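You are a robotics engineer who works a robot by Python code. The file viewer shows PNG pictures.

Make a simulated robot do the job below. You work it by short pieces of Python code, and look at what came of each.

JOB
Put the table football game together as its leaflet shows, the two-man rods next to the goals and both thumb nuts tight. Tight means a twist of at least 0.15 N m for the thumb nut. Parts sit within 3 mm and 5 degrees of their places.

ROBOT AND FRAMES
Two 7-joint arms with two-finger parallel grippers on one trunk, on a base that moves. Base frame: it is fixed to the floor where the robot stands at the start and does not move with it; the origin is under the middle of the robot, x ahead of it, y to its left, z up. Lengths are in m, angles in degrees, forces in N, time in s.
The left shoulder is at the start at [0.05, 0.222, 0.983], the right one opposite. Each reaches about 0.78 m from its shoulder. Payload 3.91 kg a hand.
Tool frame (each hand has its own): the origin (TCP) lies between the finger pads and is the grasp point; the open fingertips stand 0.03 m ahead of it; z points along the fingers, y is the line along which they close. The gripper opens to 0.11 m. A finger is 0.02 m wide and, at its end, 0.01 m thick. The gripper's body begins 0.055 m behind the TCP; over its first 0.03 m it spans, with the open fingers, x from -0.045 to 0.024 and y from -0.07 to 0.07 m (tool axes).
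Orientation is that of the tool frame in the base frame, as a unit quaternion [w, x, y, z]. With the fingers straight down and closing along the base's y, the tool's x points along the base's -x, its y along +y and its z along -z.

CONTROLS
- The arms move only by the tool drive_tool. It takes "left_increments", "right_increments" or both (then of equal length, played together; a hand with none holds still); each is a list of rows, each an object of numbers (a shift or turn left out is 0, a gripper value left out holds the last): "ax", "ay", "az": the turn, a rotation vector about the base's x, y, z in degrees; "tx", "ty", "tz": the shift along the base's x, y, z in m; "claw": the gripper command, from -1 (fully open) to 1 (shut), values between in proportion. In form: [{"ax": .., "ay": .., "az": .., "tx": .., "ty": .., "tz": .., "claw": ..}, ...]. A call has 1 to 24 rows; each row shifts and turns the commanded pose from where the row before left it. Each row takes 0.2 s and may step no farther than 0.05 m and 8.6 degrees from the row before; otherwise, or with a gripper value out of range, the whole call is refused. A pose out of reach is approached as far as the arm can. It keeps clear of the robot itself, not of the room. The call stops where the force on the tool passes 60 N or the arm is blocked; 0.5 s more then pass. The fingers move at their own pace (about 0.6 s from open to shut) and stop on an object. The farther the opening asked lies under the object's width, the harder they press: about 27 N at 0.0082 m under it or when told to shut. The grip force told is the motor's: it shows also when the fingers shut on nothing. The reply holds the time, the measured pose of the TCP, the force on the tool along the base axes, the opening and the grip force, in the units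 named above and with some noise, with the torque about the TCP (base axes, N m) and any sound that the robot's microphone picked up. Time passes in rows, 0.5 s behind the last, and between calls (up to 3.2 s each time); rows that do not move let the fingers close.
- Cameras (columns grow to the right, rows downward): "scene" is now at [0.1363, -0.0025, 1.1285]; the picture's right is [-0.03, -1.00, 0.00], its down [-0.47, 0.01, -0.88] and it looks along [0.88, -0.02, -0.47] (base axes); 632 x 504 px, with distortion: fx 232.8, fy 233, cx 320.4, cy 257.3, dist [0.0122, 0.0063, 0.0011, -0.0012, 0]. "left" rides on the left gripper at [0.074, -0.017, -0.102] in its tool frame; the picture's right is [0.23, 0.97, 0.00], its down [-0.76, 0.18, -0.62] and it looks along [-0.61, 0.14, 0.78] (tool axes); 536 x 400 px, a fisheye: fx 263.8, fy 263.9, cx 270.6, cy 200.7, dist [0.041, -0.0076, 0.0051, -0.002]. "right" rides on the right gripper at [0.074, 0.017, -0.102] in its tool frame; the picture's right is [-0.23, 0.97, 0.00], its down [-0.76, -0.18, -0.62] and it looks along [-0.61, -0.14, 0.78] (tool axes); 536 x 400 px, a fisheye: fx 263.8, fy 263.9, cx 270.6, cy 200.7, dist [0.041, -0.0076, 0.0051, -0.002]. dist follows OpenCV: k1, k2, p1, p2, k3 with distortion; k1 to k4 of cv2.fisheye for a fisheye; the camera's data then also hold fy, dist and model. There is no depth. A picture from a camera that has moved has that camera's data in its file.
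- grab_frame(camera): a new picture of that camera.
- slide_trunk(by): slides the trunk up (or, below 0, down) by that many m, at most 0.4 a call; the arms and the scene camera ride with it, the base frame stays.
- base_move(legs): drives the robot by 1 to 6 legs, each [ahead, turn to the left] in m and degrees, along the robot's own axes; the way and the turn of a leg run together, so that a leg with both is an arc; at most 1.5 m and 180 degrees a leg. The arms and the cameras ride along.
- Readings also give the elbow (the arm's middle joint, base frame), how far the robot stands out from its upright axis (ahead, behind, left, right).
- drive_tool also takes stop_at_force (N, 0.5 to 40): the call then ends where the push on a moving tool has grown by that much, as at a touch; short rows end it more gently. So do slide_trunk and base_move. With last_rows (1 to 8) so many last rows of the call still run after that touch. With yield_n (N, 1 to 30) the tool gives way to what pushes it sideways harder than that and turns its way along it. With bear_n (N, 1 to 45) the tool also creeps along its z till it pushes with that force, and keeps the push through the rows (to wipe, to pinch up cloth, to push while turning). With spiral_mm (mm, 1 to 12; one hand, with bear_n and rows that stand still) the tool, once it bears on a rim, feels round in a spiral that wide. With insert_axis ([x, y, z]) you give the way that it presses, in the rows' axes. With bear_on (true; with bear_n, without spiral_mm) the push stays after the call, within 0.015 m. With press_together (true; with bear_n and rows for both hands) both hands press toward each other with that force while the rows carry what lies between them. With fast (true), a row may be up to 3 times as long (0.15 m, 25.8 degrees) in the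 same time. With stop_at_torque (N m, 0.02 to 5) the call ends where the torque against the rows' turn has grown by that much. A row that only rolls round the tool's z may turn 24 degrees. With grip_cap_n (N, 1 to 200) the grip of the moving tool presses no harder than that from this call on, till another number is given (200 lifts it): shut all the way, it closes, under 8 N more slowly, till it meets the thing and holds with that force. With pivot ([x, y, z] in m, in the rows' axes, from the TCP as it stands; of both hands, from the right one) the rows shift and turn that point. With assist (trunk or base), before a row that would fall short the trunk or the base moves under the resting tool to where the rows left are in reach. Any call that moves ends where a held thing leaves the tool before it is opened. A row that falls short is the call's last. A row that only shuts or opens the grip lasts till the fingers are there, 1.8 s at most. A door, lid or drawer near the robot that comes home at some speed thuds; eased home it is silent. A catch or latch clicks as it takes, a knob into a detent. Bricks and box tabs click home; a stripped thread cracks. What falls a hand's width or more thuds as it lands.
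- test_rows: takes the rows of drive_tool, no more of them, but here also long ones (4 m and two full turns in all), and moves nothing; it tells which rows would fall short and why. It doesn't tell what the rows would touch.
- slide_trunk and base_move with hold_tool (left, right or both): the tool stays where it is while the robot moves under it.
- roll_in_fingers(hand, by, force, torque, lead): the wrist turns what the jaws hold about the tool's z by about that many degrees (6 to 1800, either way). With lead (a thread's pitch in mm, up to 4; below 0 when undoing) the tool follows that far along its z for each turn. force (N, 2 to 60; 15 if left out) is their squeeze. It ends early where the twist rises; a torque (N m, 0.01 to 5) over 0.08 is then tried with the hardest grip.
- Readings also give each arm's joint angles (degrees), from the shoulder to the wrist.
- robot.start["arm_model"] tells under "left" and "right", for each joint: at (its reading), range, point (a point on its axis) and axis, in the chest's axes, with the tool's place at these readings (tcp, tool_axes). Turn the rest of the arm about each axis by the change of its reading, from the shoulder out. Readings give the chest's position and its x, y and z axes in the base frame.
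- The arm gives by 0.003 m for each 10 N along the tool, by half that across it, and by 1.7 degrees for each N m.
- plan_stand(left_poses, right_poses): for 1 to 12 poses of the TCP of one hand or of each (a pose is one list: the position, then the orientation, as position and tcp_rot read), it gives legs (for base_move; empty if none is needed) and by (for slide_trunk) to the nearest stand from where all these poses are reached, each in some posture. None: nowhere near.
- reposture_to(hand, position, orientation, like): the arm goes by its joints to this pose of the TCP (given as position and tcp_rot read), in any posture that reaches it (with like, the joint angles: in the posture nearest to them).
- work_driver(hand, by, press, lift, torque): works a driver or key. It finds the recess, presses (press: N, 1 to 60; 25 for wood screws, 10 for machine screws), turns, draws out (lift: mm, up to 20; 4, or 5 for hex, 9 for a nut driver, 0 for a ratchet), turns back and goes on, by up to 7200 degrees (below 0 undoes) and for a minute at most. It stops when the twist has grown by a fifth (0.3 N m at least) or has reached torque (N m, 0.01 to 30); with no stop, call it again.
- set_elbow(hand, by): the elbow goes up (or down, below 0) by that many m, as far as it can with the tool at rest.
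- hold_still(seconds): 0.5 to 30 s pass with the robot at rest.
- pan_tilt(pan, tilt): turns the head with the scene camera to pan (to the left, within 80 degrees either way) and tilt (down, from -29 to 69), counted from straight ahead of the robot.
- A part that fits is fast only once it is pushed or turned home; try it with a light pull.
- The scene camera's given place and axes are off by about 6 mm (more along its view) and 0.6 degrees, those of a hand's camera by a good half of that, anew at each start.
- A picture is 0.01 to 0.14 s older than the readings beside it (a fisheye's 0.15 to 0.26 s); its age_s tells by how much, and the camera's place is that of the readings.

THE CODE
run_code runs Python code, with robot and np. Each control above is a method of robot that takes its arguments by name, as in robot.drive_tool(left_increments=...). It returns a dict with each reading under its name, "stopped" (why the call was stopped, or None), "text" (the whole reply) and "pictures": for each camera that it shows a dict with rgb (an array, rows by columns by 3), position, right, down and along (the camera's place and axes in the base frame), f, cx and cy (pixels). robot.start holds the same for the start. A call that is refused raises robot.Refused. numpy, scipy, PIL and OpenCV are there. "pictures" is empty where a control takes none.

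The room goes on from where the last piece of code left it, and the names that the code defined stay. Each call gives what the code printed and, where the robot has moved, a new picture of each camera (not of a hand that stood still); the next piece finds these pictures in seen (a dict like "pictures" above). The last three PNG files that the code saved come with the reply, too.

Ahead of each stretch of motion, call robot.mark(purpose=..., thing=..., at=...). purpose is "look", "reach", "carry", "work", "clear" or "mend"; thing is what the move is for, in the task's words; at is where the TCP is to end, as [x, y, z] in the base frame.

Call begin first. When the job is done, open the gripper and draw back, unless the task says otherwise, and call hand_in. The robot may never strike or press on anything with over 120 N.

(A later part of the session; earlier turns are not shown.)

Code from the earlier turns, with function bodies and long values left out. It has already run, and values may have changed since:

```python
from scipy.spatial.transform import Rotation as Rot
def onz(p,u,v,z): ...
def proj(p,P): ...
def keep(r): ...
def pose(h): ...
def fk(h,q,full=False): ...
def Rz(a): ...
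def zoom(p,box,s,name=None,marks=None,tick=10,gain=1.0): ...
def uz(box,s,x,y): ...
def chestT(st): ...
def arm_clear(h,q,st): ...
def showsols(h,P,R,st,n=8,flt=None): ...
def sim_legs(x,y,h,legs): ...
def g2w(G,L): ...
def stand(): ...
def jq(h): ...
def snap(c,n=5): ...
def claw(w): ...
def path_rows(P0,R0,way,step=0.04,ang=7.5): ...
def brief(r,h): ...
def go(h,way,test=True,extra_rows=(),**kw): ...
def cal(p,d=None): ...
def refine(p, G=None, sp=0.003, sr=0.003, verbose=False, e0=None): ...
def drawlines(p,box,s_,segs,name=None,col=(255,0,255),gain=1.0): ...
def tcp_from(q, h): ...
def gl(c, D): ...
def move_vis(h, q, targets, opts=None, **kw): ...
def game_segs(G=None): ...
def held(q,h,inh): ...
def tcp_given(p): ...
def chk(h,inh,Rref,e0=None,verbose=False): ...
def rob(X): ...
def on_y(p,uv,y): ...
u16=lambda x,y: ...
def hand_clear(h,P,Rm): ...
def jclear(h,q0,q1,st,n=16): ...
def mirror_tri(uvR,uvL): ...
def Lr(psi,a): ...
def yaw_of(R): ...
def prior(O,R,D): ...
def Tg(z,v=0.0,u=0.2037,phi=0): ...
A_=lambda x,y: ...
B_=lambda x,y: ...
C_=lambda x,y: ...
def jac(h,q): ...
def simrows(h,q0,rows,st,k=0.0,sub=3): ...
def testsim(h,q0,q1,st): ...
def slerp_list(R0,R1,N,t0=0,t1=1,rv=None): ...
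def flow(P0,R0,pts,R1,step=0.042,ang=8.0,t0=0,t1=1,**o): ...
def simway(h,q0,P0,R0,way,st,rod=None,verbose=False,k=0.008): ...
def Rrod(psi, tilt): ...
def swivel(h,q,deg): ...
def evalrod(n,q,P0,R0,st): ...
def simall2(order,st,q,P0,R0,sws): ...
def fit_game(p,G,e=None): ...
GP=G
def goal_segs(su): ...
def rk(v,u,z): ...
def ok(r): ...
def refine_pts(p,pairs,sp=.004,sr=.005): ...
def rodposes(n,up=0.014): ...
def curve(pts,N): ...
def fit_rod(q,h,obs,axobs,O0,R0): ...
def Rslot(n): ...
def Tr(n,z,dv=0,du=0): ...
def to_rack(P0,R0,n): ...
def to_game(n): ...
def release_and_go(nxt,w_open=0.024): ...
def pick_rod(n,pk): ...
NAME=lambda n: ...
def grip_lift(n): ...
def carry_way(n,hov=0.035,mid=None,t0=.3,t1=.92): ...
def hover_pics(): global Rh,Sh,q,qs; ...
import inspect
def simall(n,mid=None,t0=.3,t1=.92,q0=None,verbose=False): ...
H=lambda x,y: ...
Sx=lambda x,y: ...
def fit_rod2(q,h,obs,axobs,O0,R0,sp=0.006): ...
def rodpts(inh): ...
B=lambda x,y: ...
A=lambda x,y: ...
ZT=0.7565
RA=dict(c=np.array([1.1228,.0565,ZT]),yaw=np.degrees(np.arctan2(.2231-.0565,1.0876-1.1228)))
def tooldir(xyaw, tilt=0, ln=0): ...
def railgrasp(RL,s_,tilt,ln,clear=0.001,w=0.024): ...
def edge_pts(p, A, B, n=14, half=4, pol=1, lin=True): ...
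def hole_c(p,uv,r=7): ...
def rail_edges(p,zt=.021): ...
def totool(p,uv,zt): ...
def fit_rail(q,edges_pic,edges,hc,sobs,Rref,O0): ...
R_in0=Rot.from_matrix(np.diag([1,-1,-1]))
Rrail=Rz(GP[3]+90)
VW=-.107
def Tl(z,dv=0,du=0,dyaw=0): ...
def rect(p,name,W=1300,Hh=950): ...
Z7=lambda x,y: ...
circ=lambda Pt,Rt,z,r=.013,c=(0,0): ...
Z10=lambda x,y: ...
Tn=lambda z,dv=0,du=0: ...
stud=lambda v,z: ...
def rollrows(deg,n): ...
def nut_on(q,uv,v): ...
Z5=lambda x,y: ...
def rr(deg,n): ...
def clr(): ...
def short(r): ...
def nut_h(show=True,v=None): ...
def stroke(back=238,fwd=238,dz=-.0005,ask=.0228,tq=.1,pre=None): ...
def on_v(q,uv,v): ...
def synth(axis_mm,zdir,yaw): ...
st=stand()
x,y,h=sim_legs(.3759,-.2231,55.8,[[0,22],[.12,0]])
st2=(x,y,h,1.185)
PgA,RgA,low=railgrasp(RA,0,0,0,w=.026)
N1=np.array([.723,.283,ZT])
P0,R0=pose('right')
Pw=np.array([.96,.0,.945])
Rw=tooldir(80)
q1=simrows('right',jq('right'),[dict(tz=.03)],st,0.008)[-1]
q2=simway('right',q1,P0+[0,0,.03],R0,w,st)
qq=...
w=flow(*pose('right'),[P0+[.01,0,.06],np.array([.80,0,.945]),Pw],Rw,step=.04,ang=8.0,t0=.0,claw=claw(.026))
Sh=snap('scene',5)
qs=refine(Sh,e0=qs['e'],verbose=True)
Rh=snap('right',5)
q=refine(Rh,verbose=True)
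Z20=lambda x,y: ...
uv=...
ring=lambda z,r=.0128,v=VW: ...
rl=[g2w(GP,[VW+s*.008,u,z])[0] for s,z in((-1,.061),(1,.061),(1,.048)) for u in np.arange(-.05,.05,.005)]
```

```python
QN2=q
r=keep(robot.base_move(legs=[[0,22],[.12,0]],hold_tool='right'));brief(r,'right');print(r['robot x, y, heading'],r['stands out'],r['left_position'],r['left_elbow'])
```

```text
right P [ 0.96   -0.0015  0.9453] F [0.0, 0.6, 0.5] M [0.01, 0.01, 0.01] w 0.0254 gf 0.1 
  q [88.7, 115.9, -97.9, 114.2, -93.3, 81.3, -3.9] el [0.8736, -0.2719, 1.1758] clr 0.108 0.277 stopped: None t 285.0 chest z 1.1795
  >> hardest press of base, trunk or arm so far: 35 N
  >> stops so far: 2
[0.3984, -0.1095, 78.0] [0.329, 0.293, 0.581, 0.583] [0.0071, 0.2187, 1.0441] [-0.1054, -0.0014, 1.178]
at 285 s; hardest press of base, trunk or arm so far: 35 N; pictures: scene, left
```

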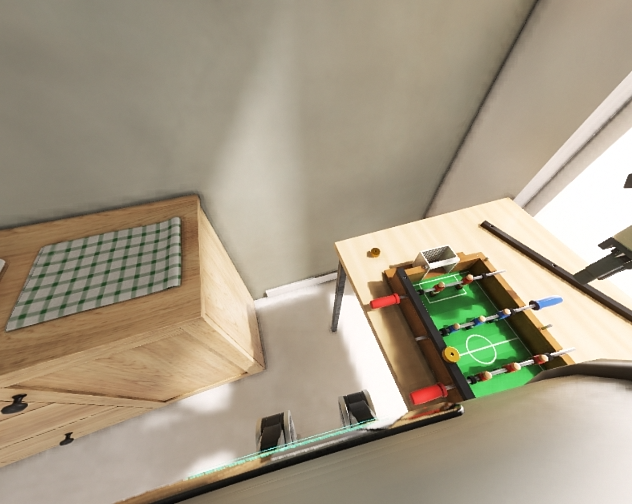

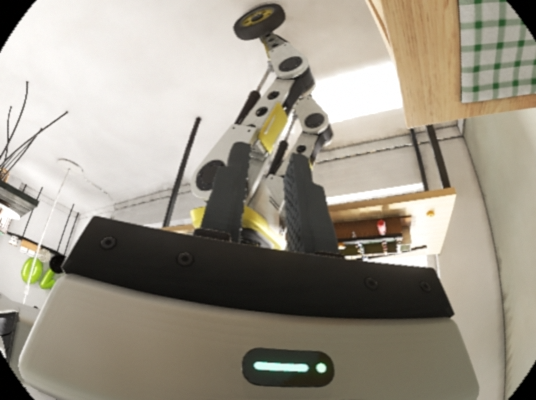

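```python
Rh=snap('right',3);q=refine(Rh,verbose=True,sp=.006)
Sh=snap('scene',3);qs=refine(Sh,e0=qs['e'],verbose=True,sp=.006)
print('rail A right hole by hand camera',onz(q,450,133,ZT+.012),'expected',RA['c']-Rz(RA['yaw']).apply([.17,0,0]))
PgA,RgA,low=railgrasp(RA,0,0,0,w=.026);pre=PgA+[0,0,.055]
Pv,Rv=tcp_from(q,'right');P0,R0=pose('right');off=P0-Pv;print(off)
w=flow(P0,R0,[np.array([1.06,.035,.915])+off,pre+off+[-.005,0,.03],pre+off],(RgA*Rv.inv())*R0,step=.036)
simway('right',jq('right'),P0,R0,w+[(PgA+off,w[-1][1],{})],stand())
ok(go('right',w))
Rr=cal(snap('right',3));e=Rz(RA['yaw']).apply([1,0,0]);f_=Rz(RA['yaw']).apply([0,1,0])
zoom(Rr,(130,0,430,260),4,'a.png',marks=proj(Rr,[RA['c']+off+[0,0,.012]+e*a+f_*b for a in(-.04,0,.04,.08,.12) for b in(-.008,0,.008)]),gain=1.4)
```

```text
refine n 60 rms 0.11 shift(world) mm [-3.7  2.6 -0.4] rot [-0.25 -0.02 -0.06]
refine n 40 rms 0.06 shift(world) mm [ 0.7  5.4 -2.2] rot [ 0.11 -0.02 -0.02]
rail A right hole by hand camera [ 1.1606 -0.119   0.7685] expected [ 1.1579 -0.1098  0.7565]
[ 0.0032 -0.0032 -0.0006]
rows 9 arm 0.112@0 hand 0.302 rod 9.000 jm 35(j6) dq 11 err 0.003 end [  65.   74. -112.   41.  -56.   56.  -66.]
right P [1.1262 0.0558 0.8428] F [0.4, -0.1, -0.1] M [0.02, -0.01, 0.0] w 0.0254 gf 0.1 
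  q [74.9, 81.8, -108.7, 51.5, -69.0, 62.7, -58.9] el [0.9239, -0.1068, 1.1594] clr 0.153 0.424 stopped: None t 287.0 chest z 1.1795
  >> hardest press of base, trunk or arm so far: 35 N
  >> stops so far: 2
  err mm [0.2 2.5 0.9] deg [ 0.04 -0.24 -0.07]
at 287 s; hardest press of base, trunk or arm so far: 35 N; pictures: scene, right, a.png
```

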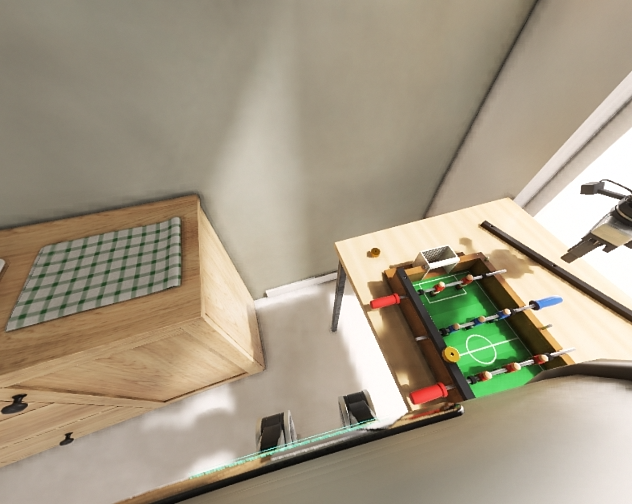

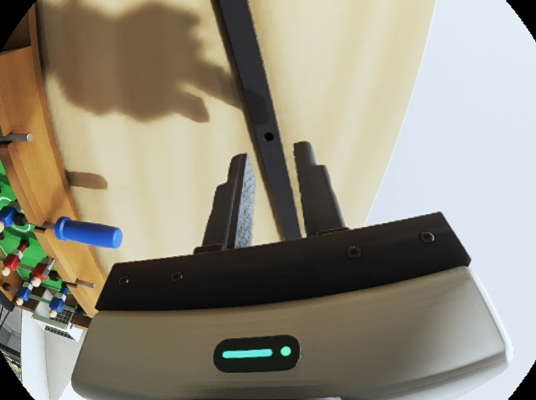

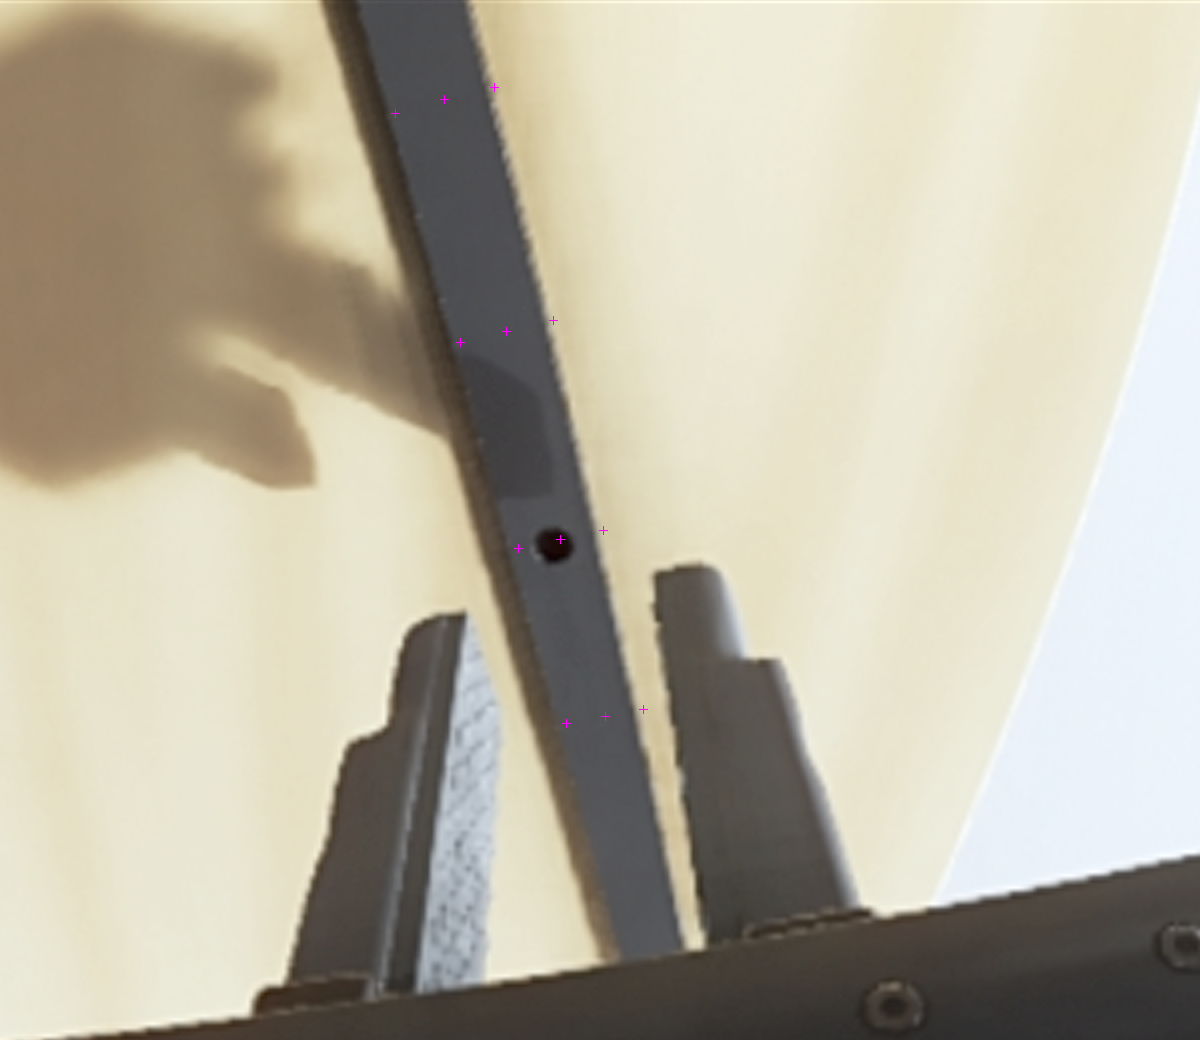

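```python
zt=.770
hA=onz(Rr,*hole_c(Rr,H(554,545),7)[0],zt)
edges=[[onz(Rr,*H(*a),zt) for a in pr] for pr in[[(360,0),(468,0)],[(622,955),(684,945)]]]
m0,m1=[(a+b)/2 for a,b in edges];yawA=np.degrees(np.arctan2(*(m0-m1)[[1,0]]));print(hA,yawA,[abs((a-b)@f_) for a,b in edges])
Rg_=tooldir(yawA)
ok(move_vis('right',Rr,[(np.r_[hA[:2],.803],Rg_)],[dict(n=3)]))
Rr2=cal(snap('right',3));hA=onz(Rr2,*hole_c(Rr2,proj(Rr2,[hA])[0],9)[0],zt);print(hA)
r=move_vis('right',Rr2,[(np.r_[hA[:2],.7917],Rg_)],[dict(n=3)],stop_at_force=3)
Rr3=cal(snap('right',3));Pt,Rt=tcp_from(Rr3,'right');zoom(Rr3,(130,0,430,260),4,'a.png',gain=1.4,marks=proj(Rr3,[Pt+Rt.apply([a,b,.021]) for a in(-.04,0,.04,.08) for b in(-.008,0,.008)]))
```

```text
[1.1249 0.0531 0.77  ] 101.46601895067309 [np.float64(0.01580892293784049), np.float64(0.01523431786930865)]
right P [1.1233 0.0535 0.802 ] F [-0.1, -0.1, 0.1] M [-0.03, 0.02, -0.03] w 0.0254 gf 0.1 
  q [67.0, 77.3, -109.5, 46.4, -61.5, 57.1, -62.3] el [0.9193, -0.0915, 1.1382] clr 0.153 0.429 stopped: None t 287.9 chest z 1.1795
  >> hardest press of base, trunk or arm so far: 35 N
  >> stops so far: 2
  err mm [ 0.2 -0.2 -1.4] deg [ 0.24 -0.04  0.31]
[1.123  0.0539 0.77  ]
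right P [1.1229 0.0548 0.7918] F [-0.1, -0.2, -0.1] M [0.01, 0.04, 0.0] w 0.0254 gf 0.0 
  q [64.9, 75.2, -109.4, 43.6, -59.5, 56.8, -63.1] el [0.9195, -0.0829, 1.1321] clr 0.154 0.433 stopped: None t 289.0 chest z 1.1795
  >> hardest press of base, trunk or arm so far: 35 N
  >> stops so far: 2
  err mm [-0.6 -0.   0.4] deg [-0.32  0.38 -0.33]
at 289 s; hardest press of base, trunk or arm so far: 35 N; pictures: scene, right, a.png
```

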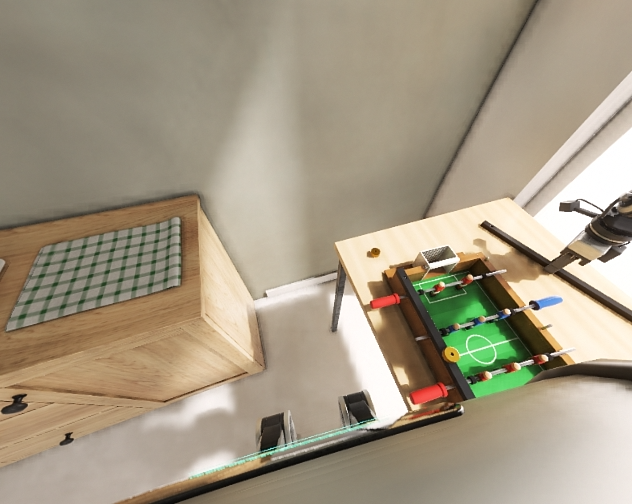

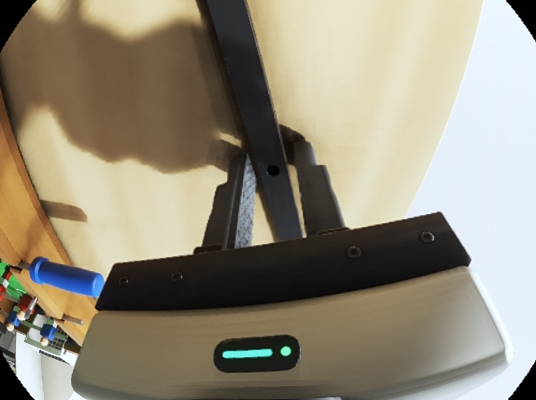

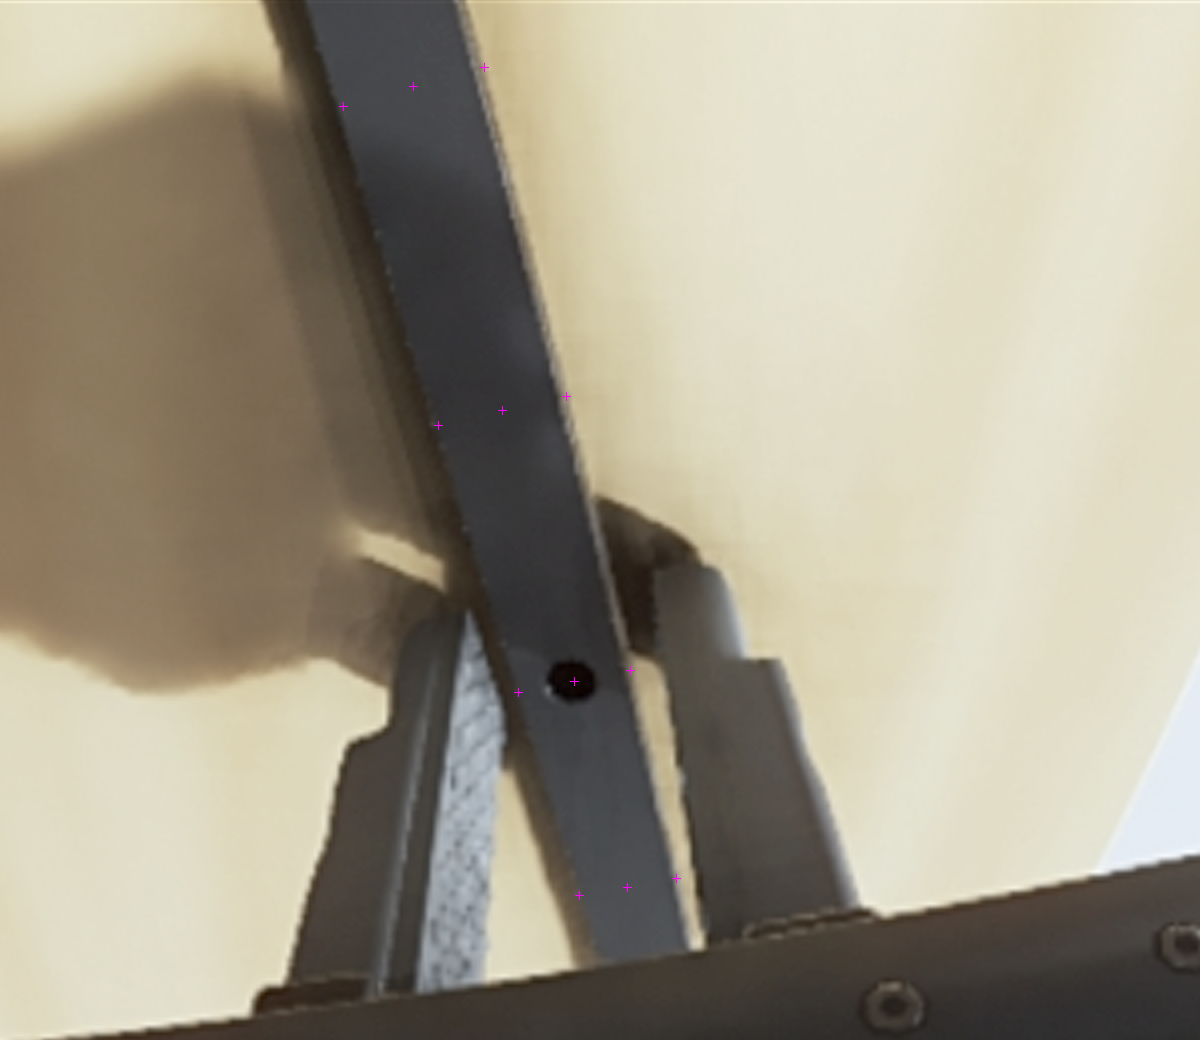

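```python
VW=.107
robot.mark(purpose='carry',thing='rail',at=g2w(GP,[VW,0,.081])[0].tolist())
r=ok(keep(robot.drive_tool(right_increments=[dict(claw=1.0),{},dict(tz=0.01),dict(tz=0.02),dict(tz=0.028,tx=-.006)])));brief(r,'right')
assert .014<r['right_gripper_width']<.0175
Rr4=cal(snap('right',4))
P0,R0=pose('right');hov=g2w(GP,[VW,0,.118])[0]+off;Rn=tooldir(GP[3]+90)
w=flow(P0,R0,[P0+[-.03,-.01,.04],np.array([1.0,0,.908]),hov+[.02,.005,.015],hov],Rn,step=.038,t0=0,t1=.85)
q3=simway('right',jq('right'),P0,R0,w,stand(),rod=[np.array([.195,0,.027]),np.array([-.195,0,.027])]);simway('right',q3,hov,Rn,[(hov-[0,0,.04],Rn,{})],stand())
zoom(Rr4,(130,0,430,260),4,'a.png',gain=1.4)
```

```text
right P [1.1166 0.0541 0.8506] F [0.0, 0.5, -1.2] M [0.02, 0.0, 0.01] w 0.0159 gf 27.1 
  q [75.9, 84.4, -106.6, 56.8, -73.1, 64.2, -54.6] el [0.9223, -0.1197, 1.1621] clr 0.150 0.416 stopped: None t 290.7 chest z 1.1795
  >> hardest press of base, trunk or arm so far: 35 N
  >> stops so far: 2
rows 7 arm 0.120@4 hand 0.209 rod 0.161 jm 17(j4) dq 13 err 0.002 end [  76.  122. -106.  127. -101.   64.    4.]
rows 2 arm 0.121@0 hand 0.212 rod 9.000 jm 19(j4) dq 4 err 0.002 end [  75.  117. -113.  123. -106.   56.    7.]
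at 291 s; hardest press of base, trunk or arm so far: 35 N; pictures: scene, right, a.png
```

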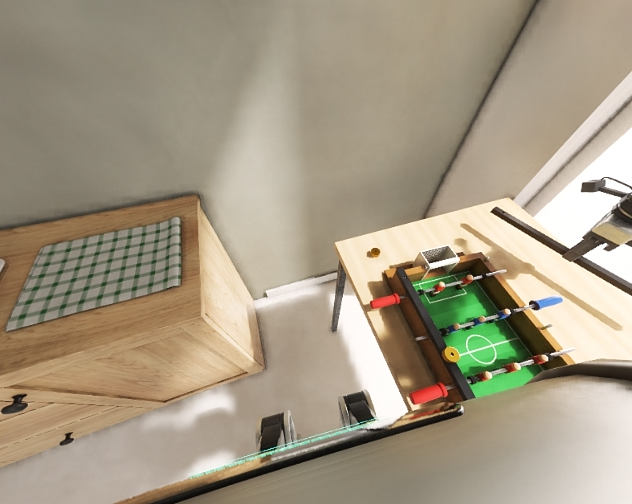

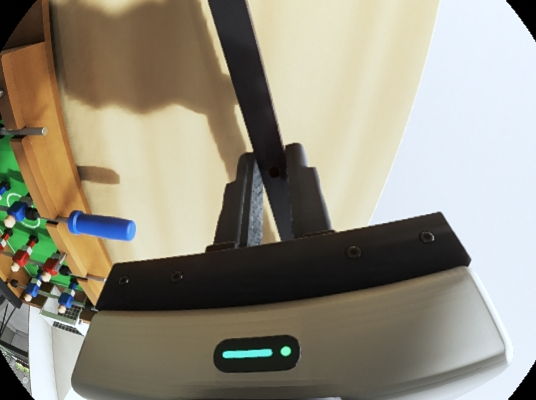

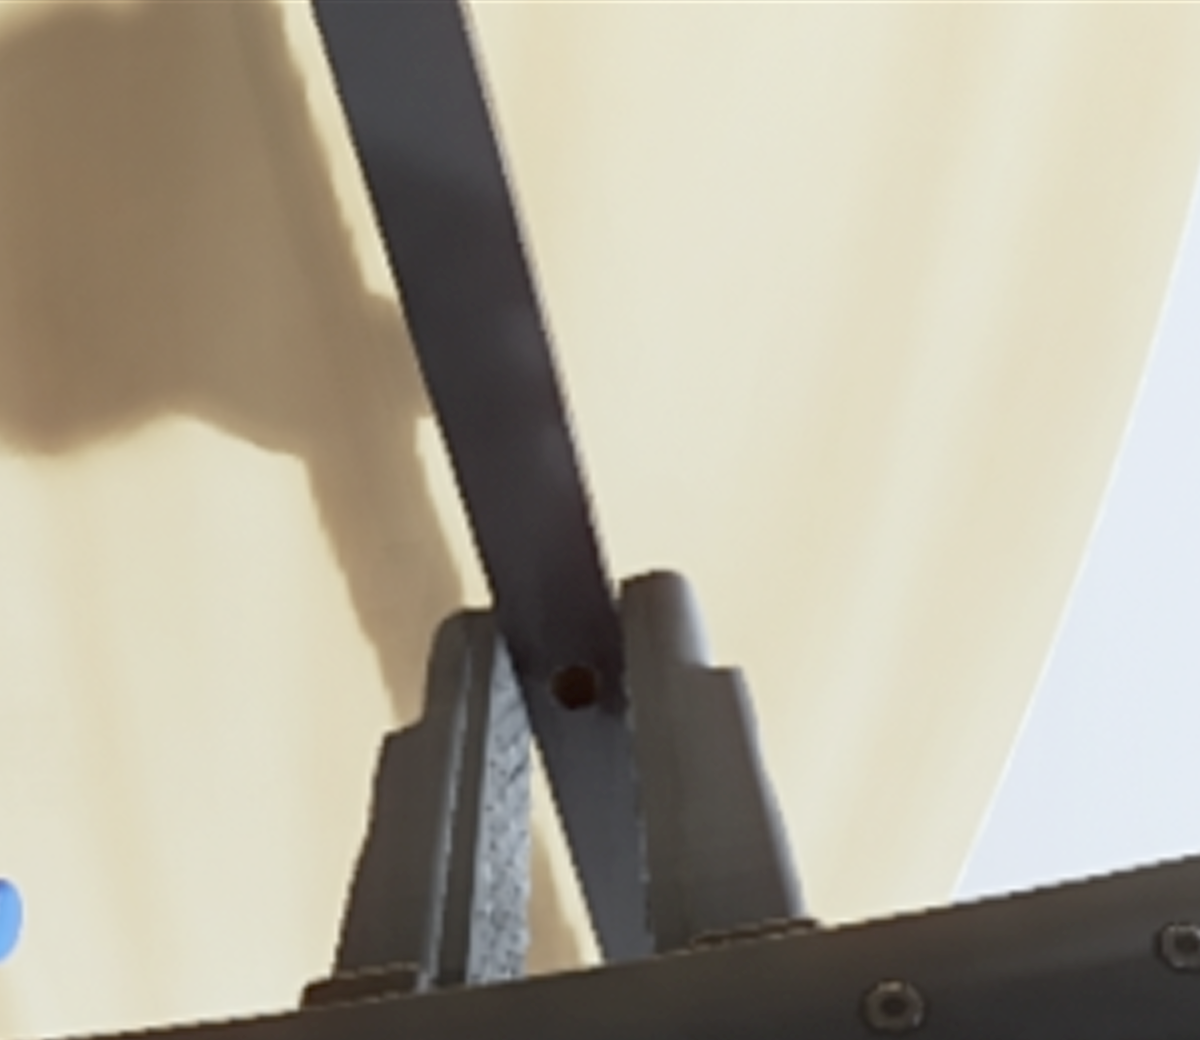

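```python
ok(go('right',w))
Rh=snap('right',4);Sh=snap('scene',4);q=refine(Rh,verbose=True,e0=q['e']);qs=refine(Sh,e0=qs['e'],verbose=True,sp=.006)
drawlines(q,(0,0,400,260),3.5,game_segs(),'a.png');drawlines(qs,(380,215,632,420),5.5,game_segs(),'b.png',gain=1.2)
```

```text
right P [ 0.898  -0.0414  0.8859] F [0.1, -1.2, -0.4] M [0.0, 0.02, -0.02] w 0.0159 gf 26.7 
  q [84.7, 123.7, -109.9, 127.2, -103.0, 69.0, 2.9] el [0.8489, -0.3049, 1.1835] clr 0.103 0.208 stopped: None t 292.6 chest z 1.1765
  >> hardest press of base, trunk or arm so far: 35 N
  >> stops so far: 2
  err mm [-0.4  0.6 -1.2] deg [ 0.16 -0.01  0.12]
refine n 42 rms 0.13 shift(world) mm [-1.3  2.7  0. ] rot [-0.47  0.03 -0.  ]
refine n 25 rms 0.06 shift(world) mm [ 0.8  5.5 -1.8] rot [ 0.09  0.   -0.  ]
at 293 s; hardest press of base, trunk or arm so far: 35 N; pictures: scene, right, a.png, b.png
```

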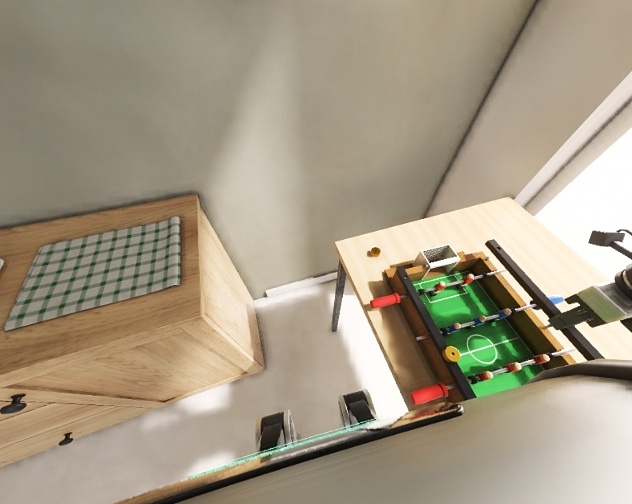

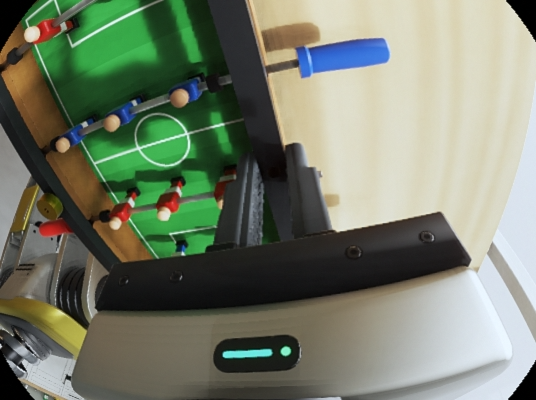

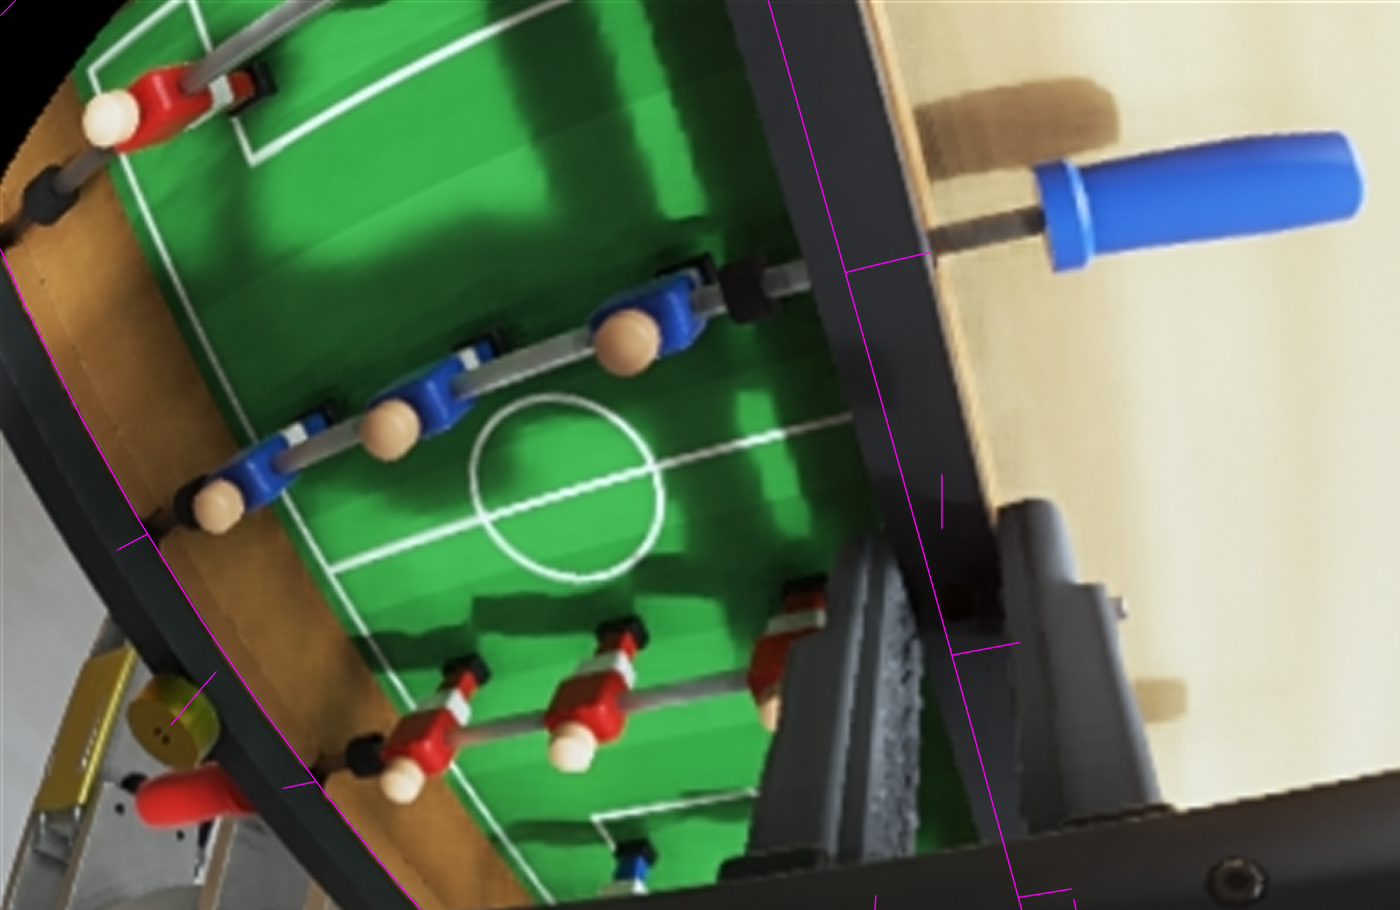

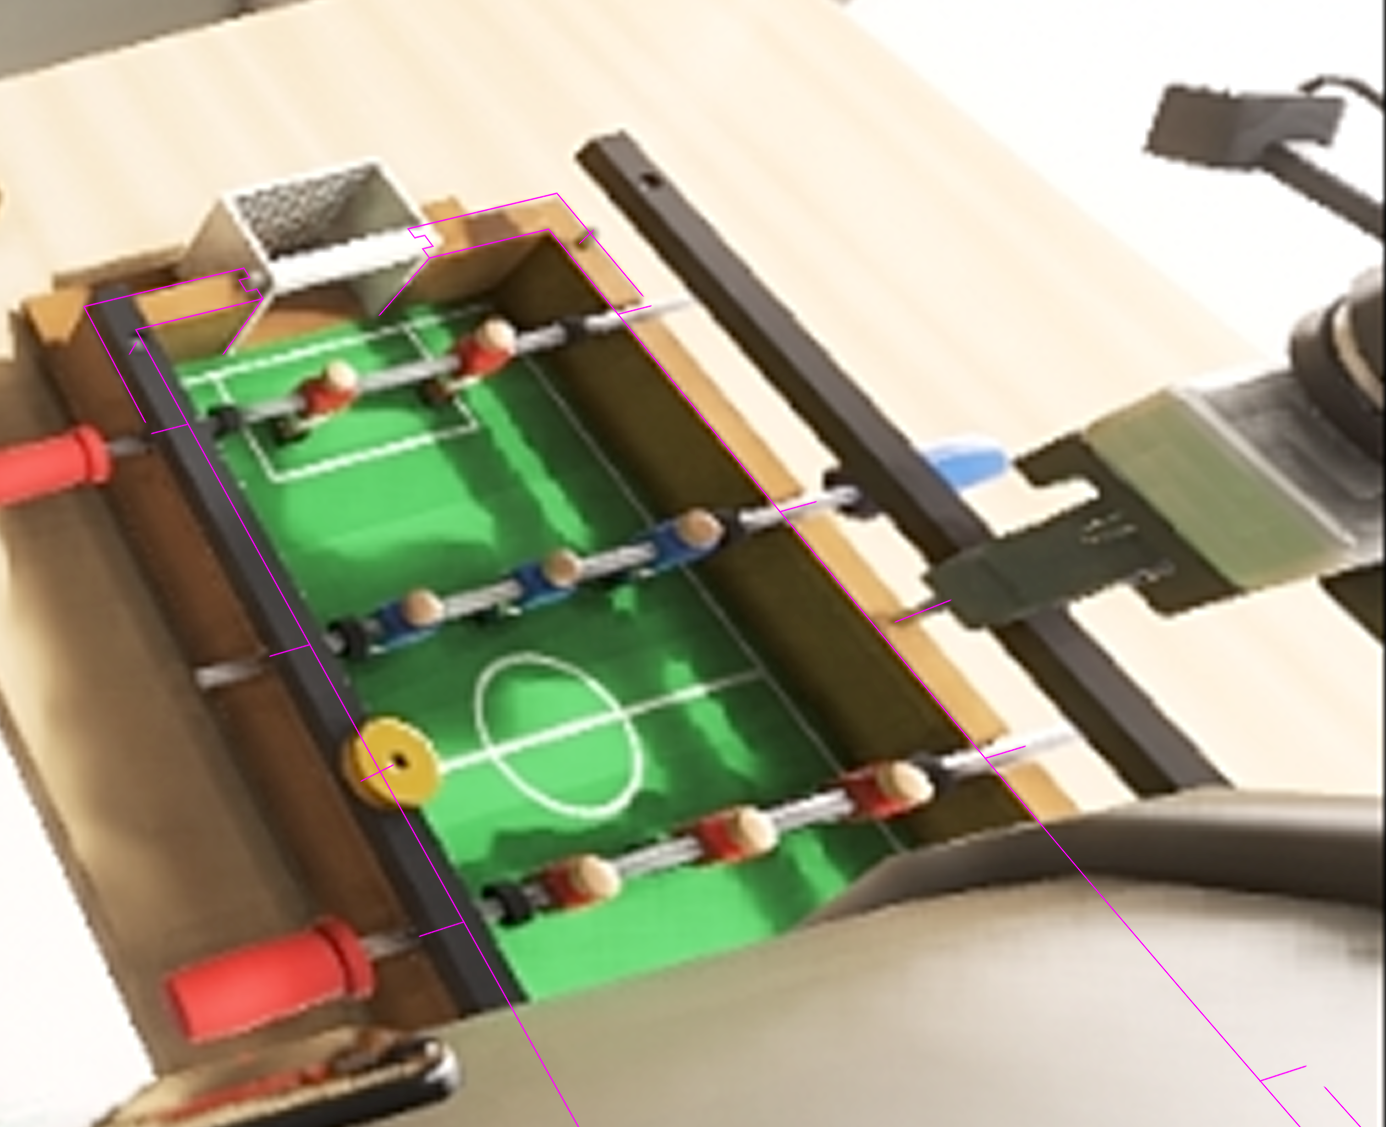

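```python
eL,eR=rail_edges(Rr4);hc,hr=hole_c(Rr4,H(575,687));print(hc,hr,hole_c(q,H(575,687)),H(575,687))
hs=uz((380,215),5.5,652,179)
src=inspect.getsource(fit_rail).replace('x[4]/0.02','x[4]/0.006');exec(src)
INH=fit_rail(q,Rr4,(eL,eR),np.array(H(575,687)),[(qs,np.array(hs),[.17,0,0],.7)],Rrail,None)
```

```text
[274.1945 171.7806] 5.3165701249133 (array([274.2896, 171.7157]), np.float64(5.551152196511007)) (273.75, 171.75)
res [-0.  -0.1 -0.3  0.8 -0.3 -0.1 -0.3 -0.4  0.1  0.2 -0.1 -0.2 -0.  -0.1 -0.4 -0.2 -0.2 -0.4  0.  -0.3  0.3  0.5 -0.1  0.2  0.1  0.1  0.5  0.5  0.3  0.5  0.1
 -0.  -0.2  1.   0.1]
in tool [-2.2  -0.31 23.06] [-0.1   0.03 -0.33] in game [109.4  -1.9  95. ] [-0.29  0.31  0.5 ]
at 293 s; hardest press of base, trunk or arm so far: 35 N; pictures: none, as the robot has not moved
```

```python
INH=(INH[0]+[.0003,0,-.0005],Rot.from_rotvec([0,0,-.25],degrees=True)*R_in0)
ok(move_vis('right',q,[Tl(.0885)],[dict(n=3)]))
q=chk('right',INH,Rrail,q['e'],verbose=True)
drawlines(q,(130,0,430,260),4,game_segs(),'a.png',gain=1.5)
QF1=q
```

```text
right P [ 0.8961 -0.0402  0.8805] F [0.5, 0.2, -0.7] M [0.0, -0.02, 0.01] w 0.0159 gf 26.9 
  q [84.6, 122.7, -111.2, 126.9, -103.8, 67.7, 4.4] el [0.8518, -0.2997, 1.181] clr 0.103 0.210 stopped: None t 293.4 chest z 1.1765
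  >> hardest press of base, trunk or arm so far: 35 N
  >> stops so far: 2
  err mm [ 0.1 -0.6  1.5] deg [-0.44 -0.04  0.  ]
refine n 45 rms 0.15 shift(world) mm [-3.4  2.7  0.8] rot [-0.29  0.04 -0.02]
held in game mm [105.4  -0.6  88.9] [-0.33 -0.15 -0.08] n 45
at 293 s; hardest press of base, trunk or arm so far: 35 N; pictures: scene, right, a.png
```

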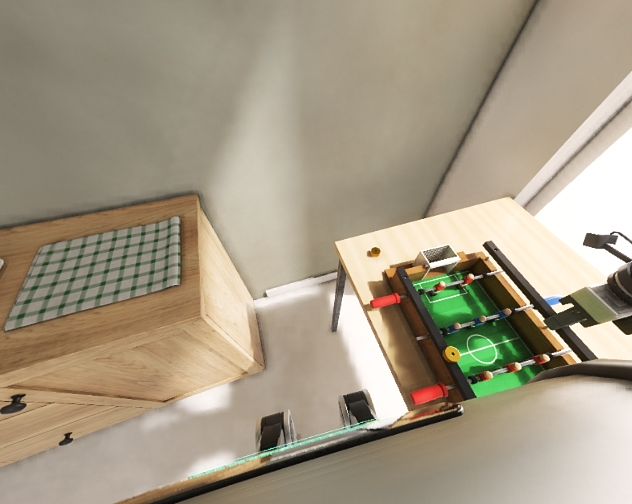

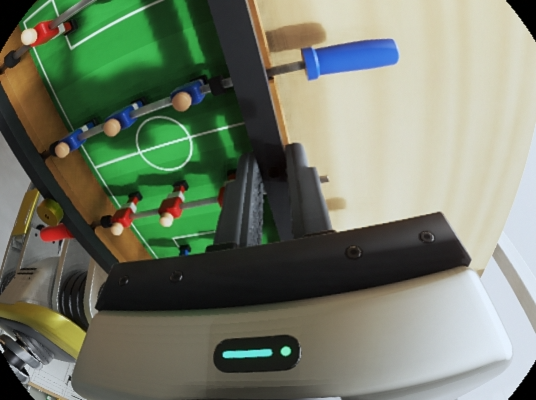

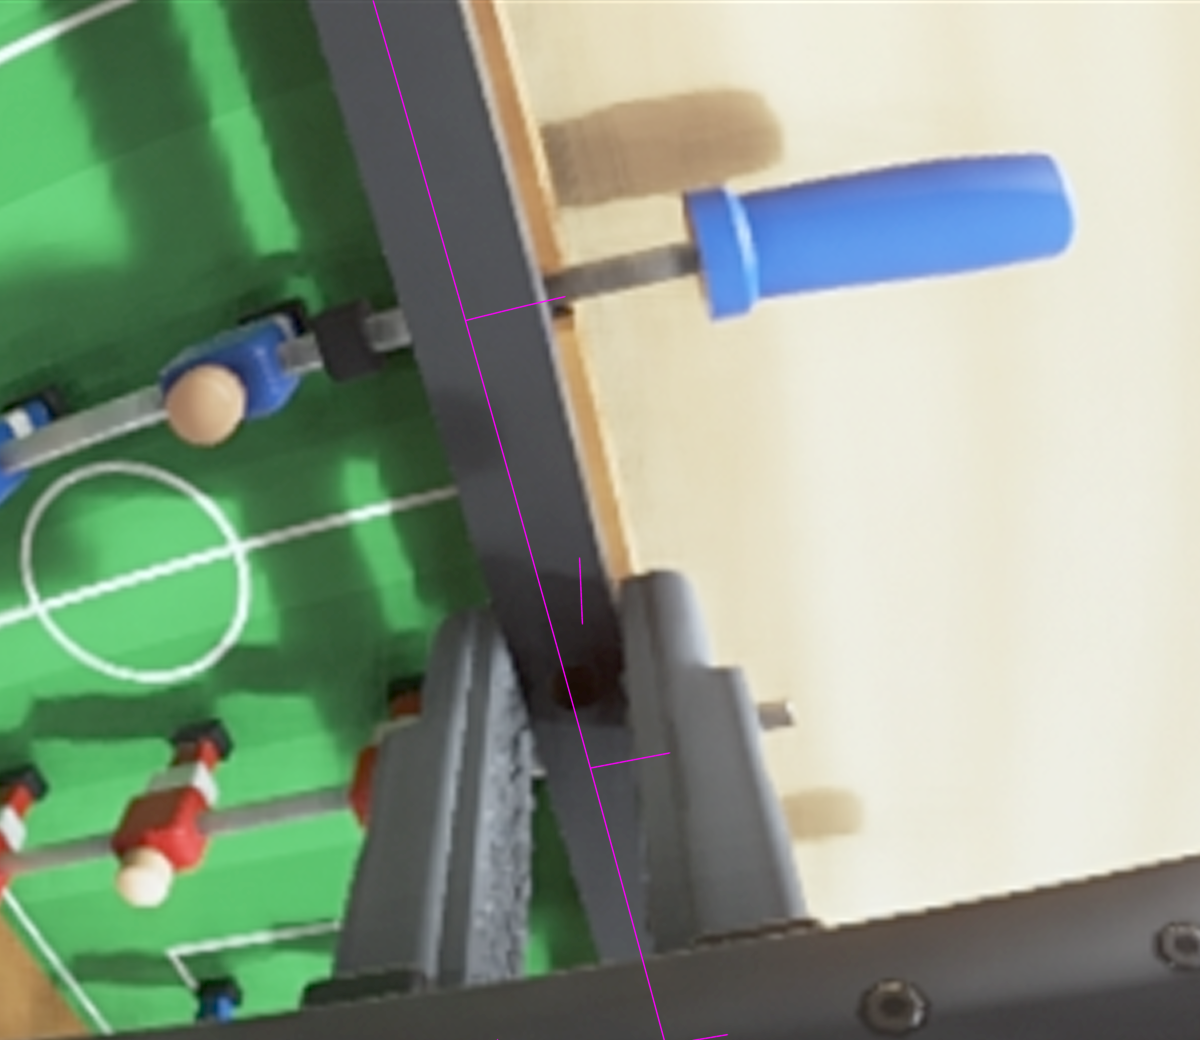

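```python
ok(move_vis('right',q,[Tl(.0860)],[dict(n=2)]))
q=chk('right',INH,Rrail,q['e'],verbose=True)
```

```text
right P [ 0.8992 -0.0389  0.8756] F [0.3, 0.5, -0.6] M [0.02, -0.02, 0.06] w 0.0159 gf 27.2 
  q [84.7, 122.8, -111.8, 126.2, -103.5, 66.6, 3.5] el [0.8504, -0.3001, 1.1846] clr 0.103 0.211 stopped: None t 294.1 chest z 1.1765
  >> hardest press of base, trunk or arm so far: 35 N
  >> stops so far: 2
  err mm [ 1.4  1.1 -2. ] deg [ 0.33  0.17 -0.24]
refine n 46 rms 0.16 shift(world) mm [-4.8  1.4  0.1] rot [-0.26 -0.2  -0.01]
held in game mm [105.5  -0.6  86.3] [ 0.3   0.19 -0.08] n 46
at 294 s; hardest press of base, trunk or arm so far: 35 N; pictures: scene
```

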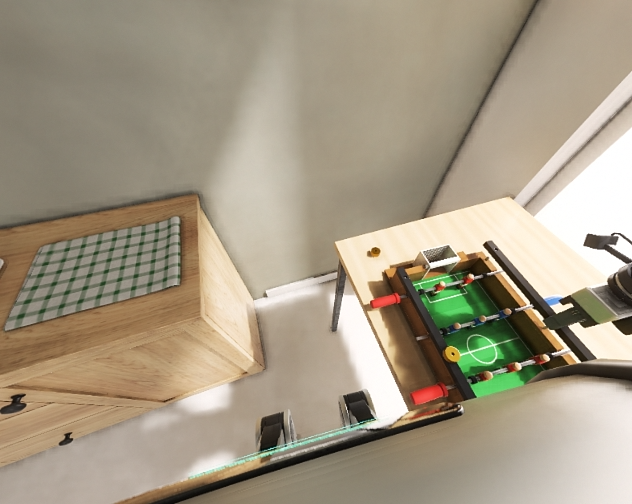

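```python
ok(move_vis('right',q,[Tl(.0857)],[dict(n=1)]))
q=chk('right',INH,Rrail,q['e'],verbose=True)
```

```text
right P [ 0.8995 -0.0396  0.8765] F [1.8, 0.1, -0.4] M [-0.02, 0.02, 0.0] w 0.0159 gf 26.5 
  q [84.7, 122.8, -111.8, 126.0, -103.4, 66.5, 3.3] el [0.8504, -0.3001, 1.1846] clr 0.103 0.211 stopped: None t 294.7 chest z 1.1765
  >> hardest press of base, trunk or arm so far: 35 N
  >> stops so far: 2
  err mm [-1.2 -1.2  1.5] deg [0.33 0.14 0.08]
refine n 44 rms 0.17 shift(world) mm [-2.3  3.2 -0.5] rot [-0.32 -0.06  0.08]
held in game mm [107.7   0.   84.4] [ 0.32  0.26 -0.03] n 44
at 295 s; hardest press of base, trunk or arm so far: 35 N; pictures: scene
```

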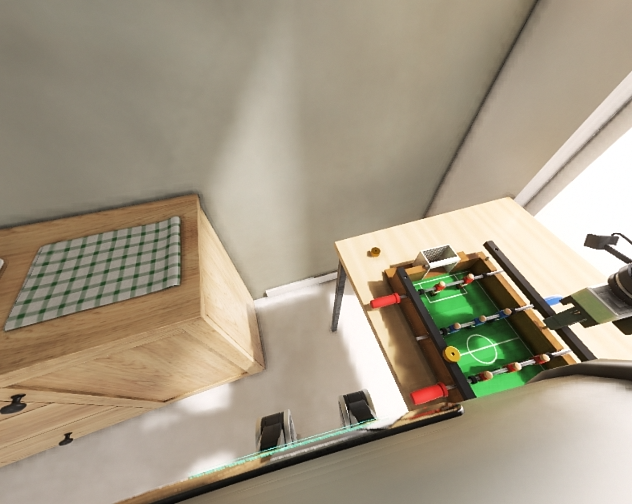

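```python
r=move_vis('right',q,[Tl(.081,dv=.0003),Tl(.057,dv=.0003)],[dict(n=2),dict(n=9)],stop_at_force=3)
q=chk('right',INH,Rrail,q['e'],verbose=True)
Sh=snap('scene',4);qs=refine(Sh,e0=qs['e'],sp=.006)
drawlines(q,(130,0,430,260),4,game_segs(),'a.png',gain=1.5);zoom(qs,(380,215,632,420),5.5,'b.png',gain=1.2)
```

```text
right P [ 0.8991 -0.0385  0.8658] F [-0.1, -0.9, 0.9] M [-0.03, -0.01, 0.01] w 0.0159 gf 26.9 
  q [84.0, 121.0, -113.6, 125.1, -104.9, 64.9, 4.8] el [0.8552, -0.2955, 1.1837] clr 0.104 0.214 stopped: stopped in row 6 (right hand): the force on the tool changed by as much as was asked; the commanded pose now lies on the row's line, as far along as the tool got t 296.4 chest z 1.1764
  >> hardest press of base, trunk or arm so far: 35 N
  >> stops so far: 2
  >> stopped in row 6 (right hand): the force on the tool changed by as much as was asked; the commanded pose now lies on the row's line, as far along as the tool got
  err mm [ 0.1  0.9 16.8] deg [-0.41 -0.3  -0.03]
refine n 45 rms 0.14 shift(world) mm [-3.4  3.9 -1. ] rot [-0.43 -0.17 -0.01]
held in game mm [107.9   0.9  74.5] [-0.44 -0.15 -0.  ] n 45
at 296 s; hardest press of base, trunk or arm so far: 35 N; pictures: scene, right, a.png, b.png
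```

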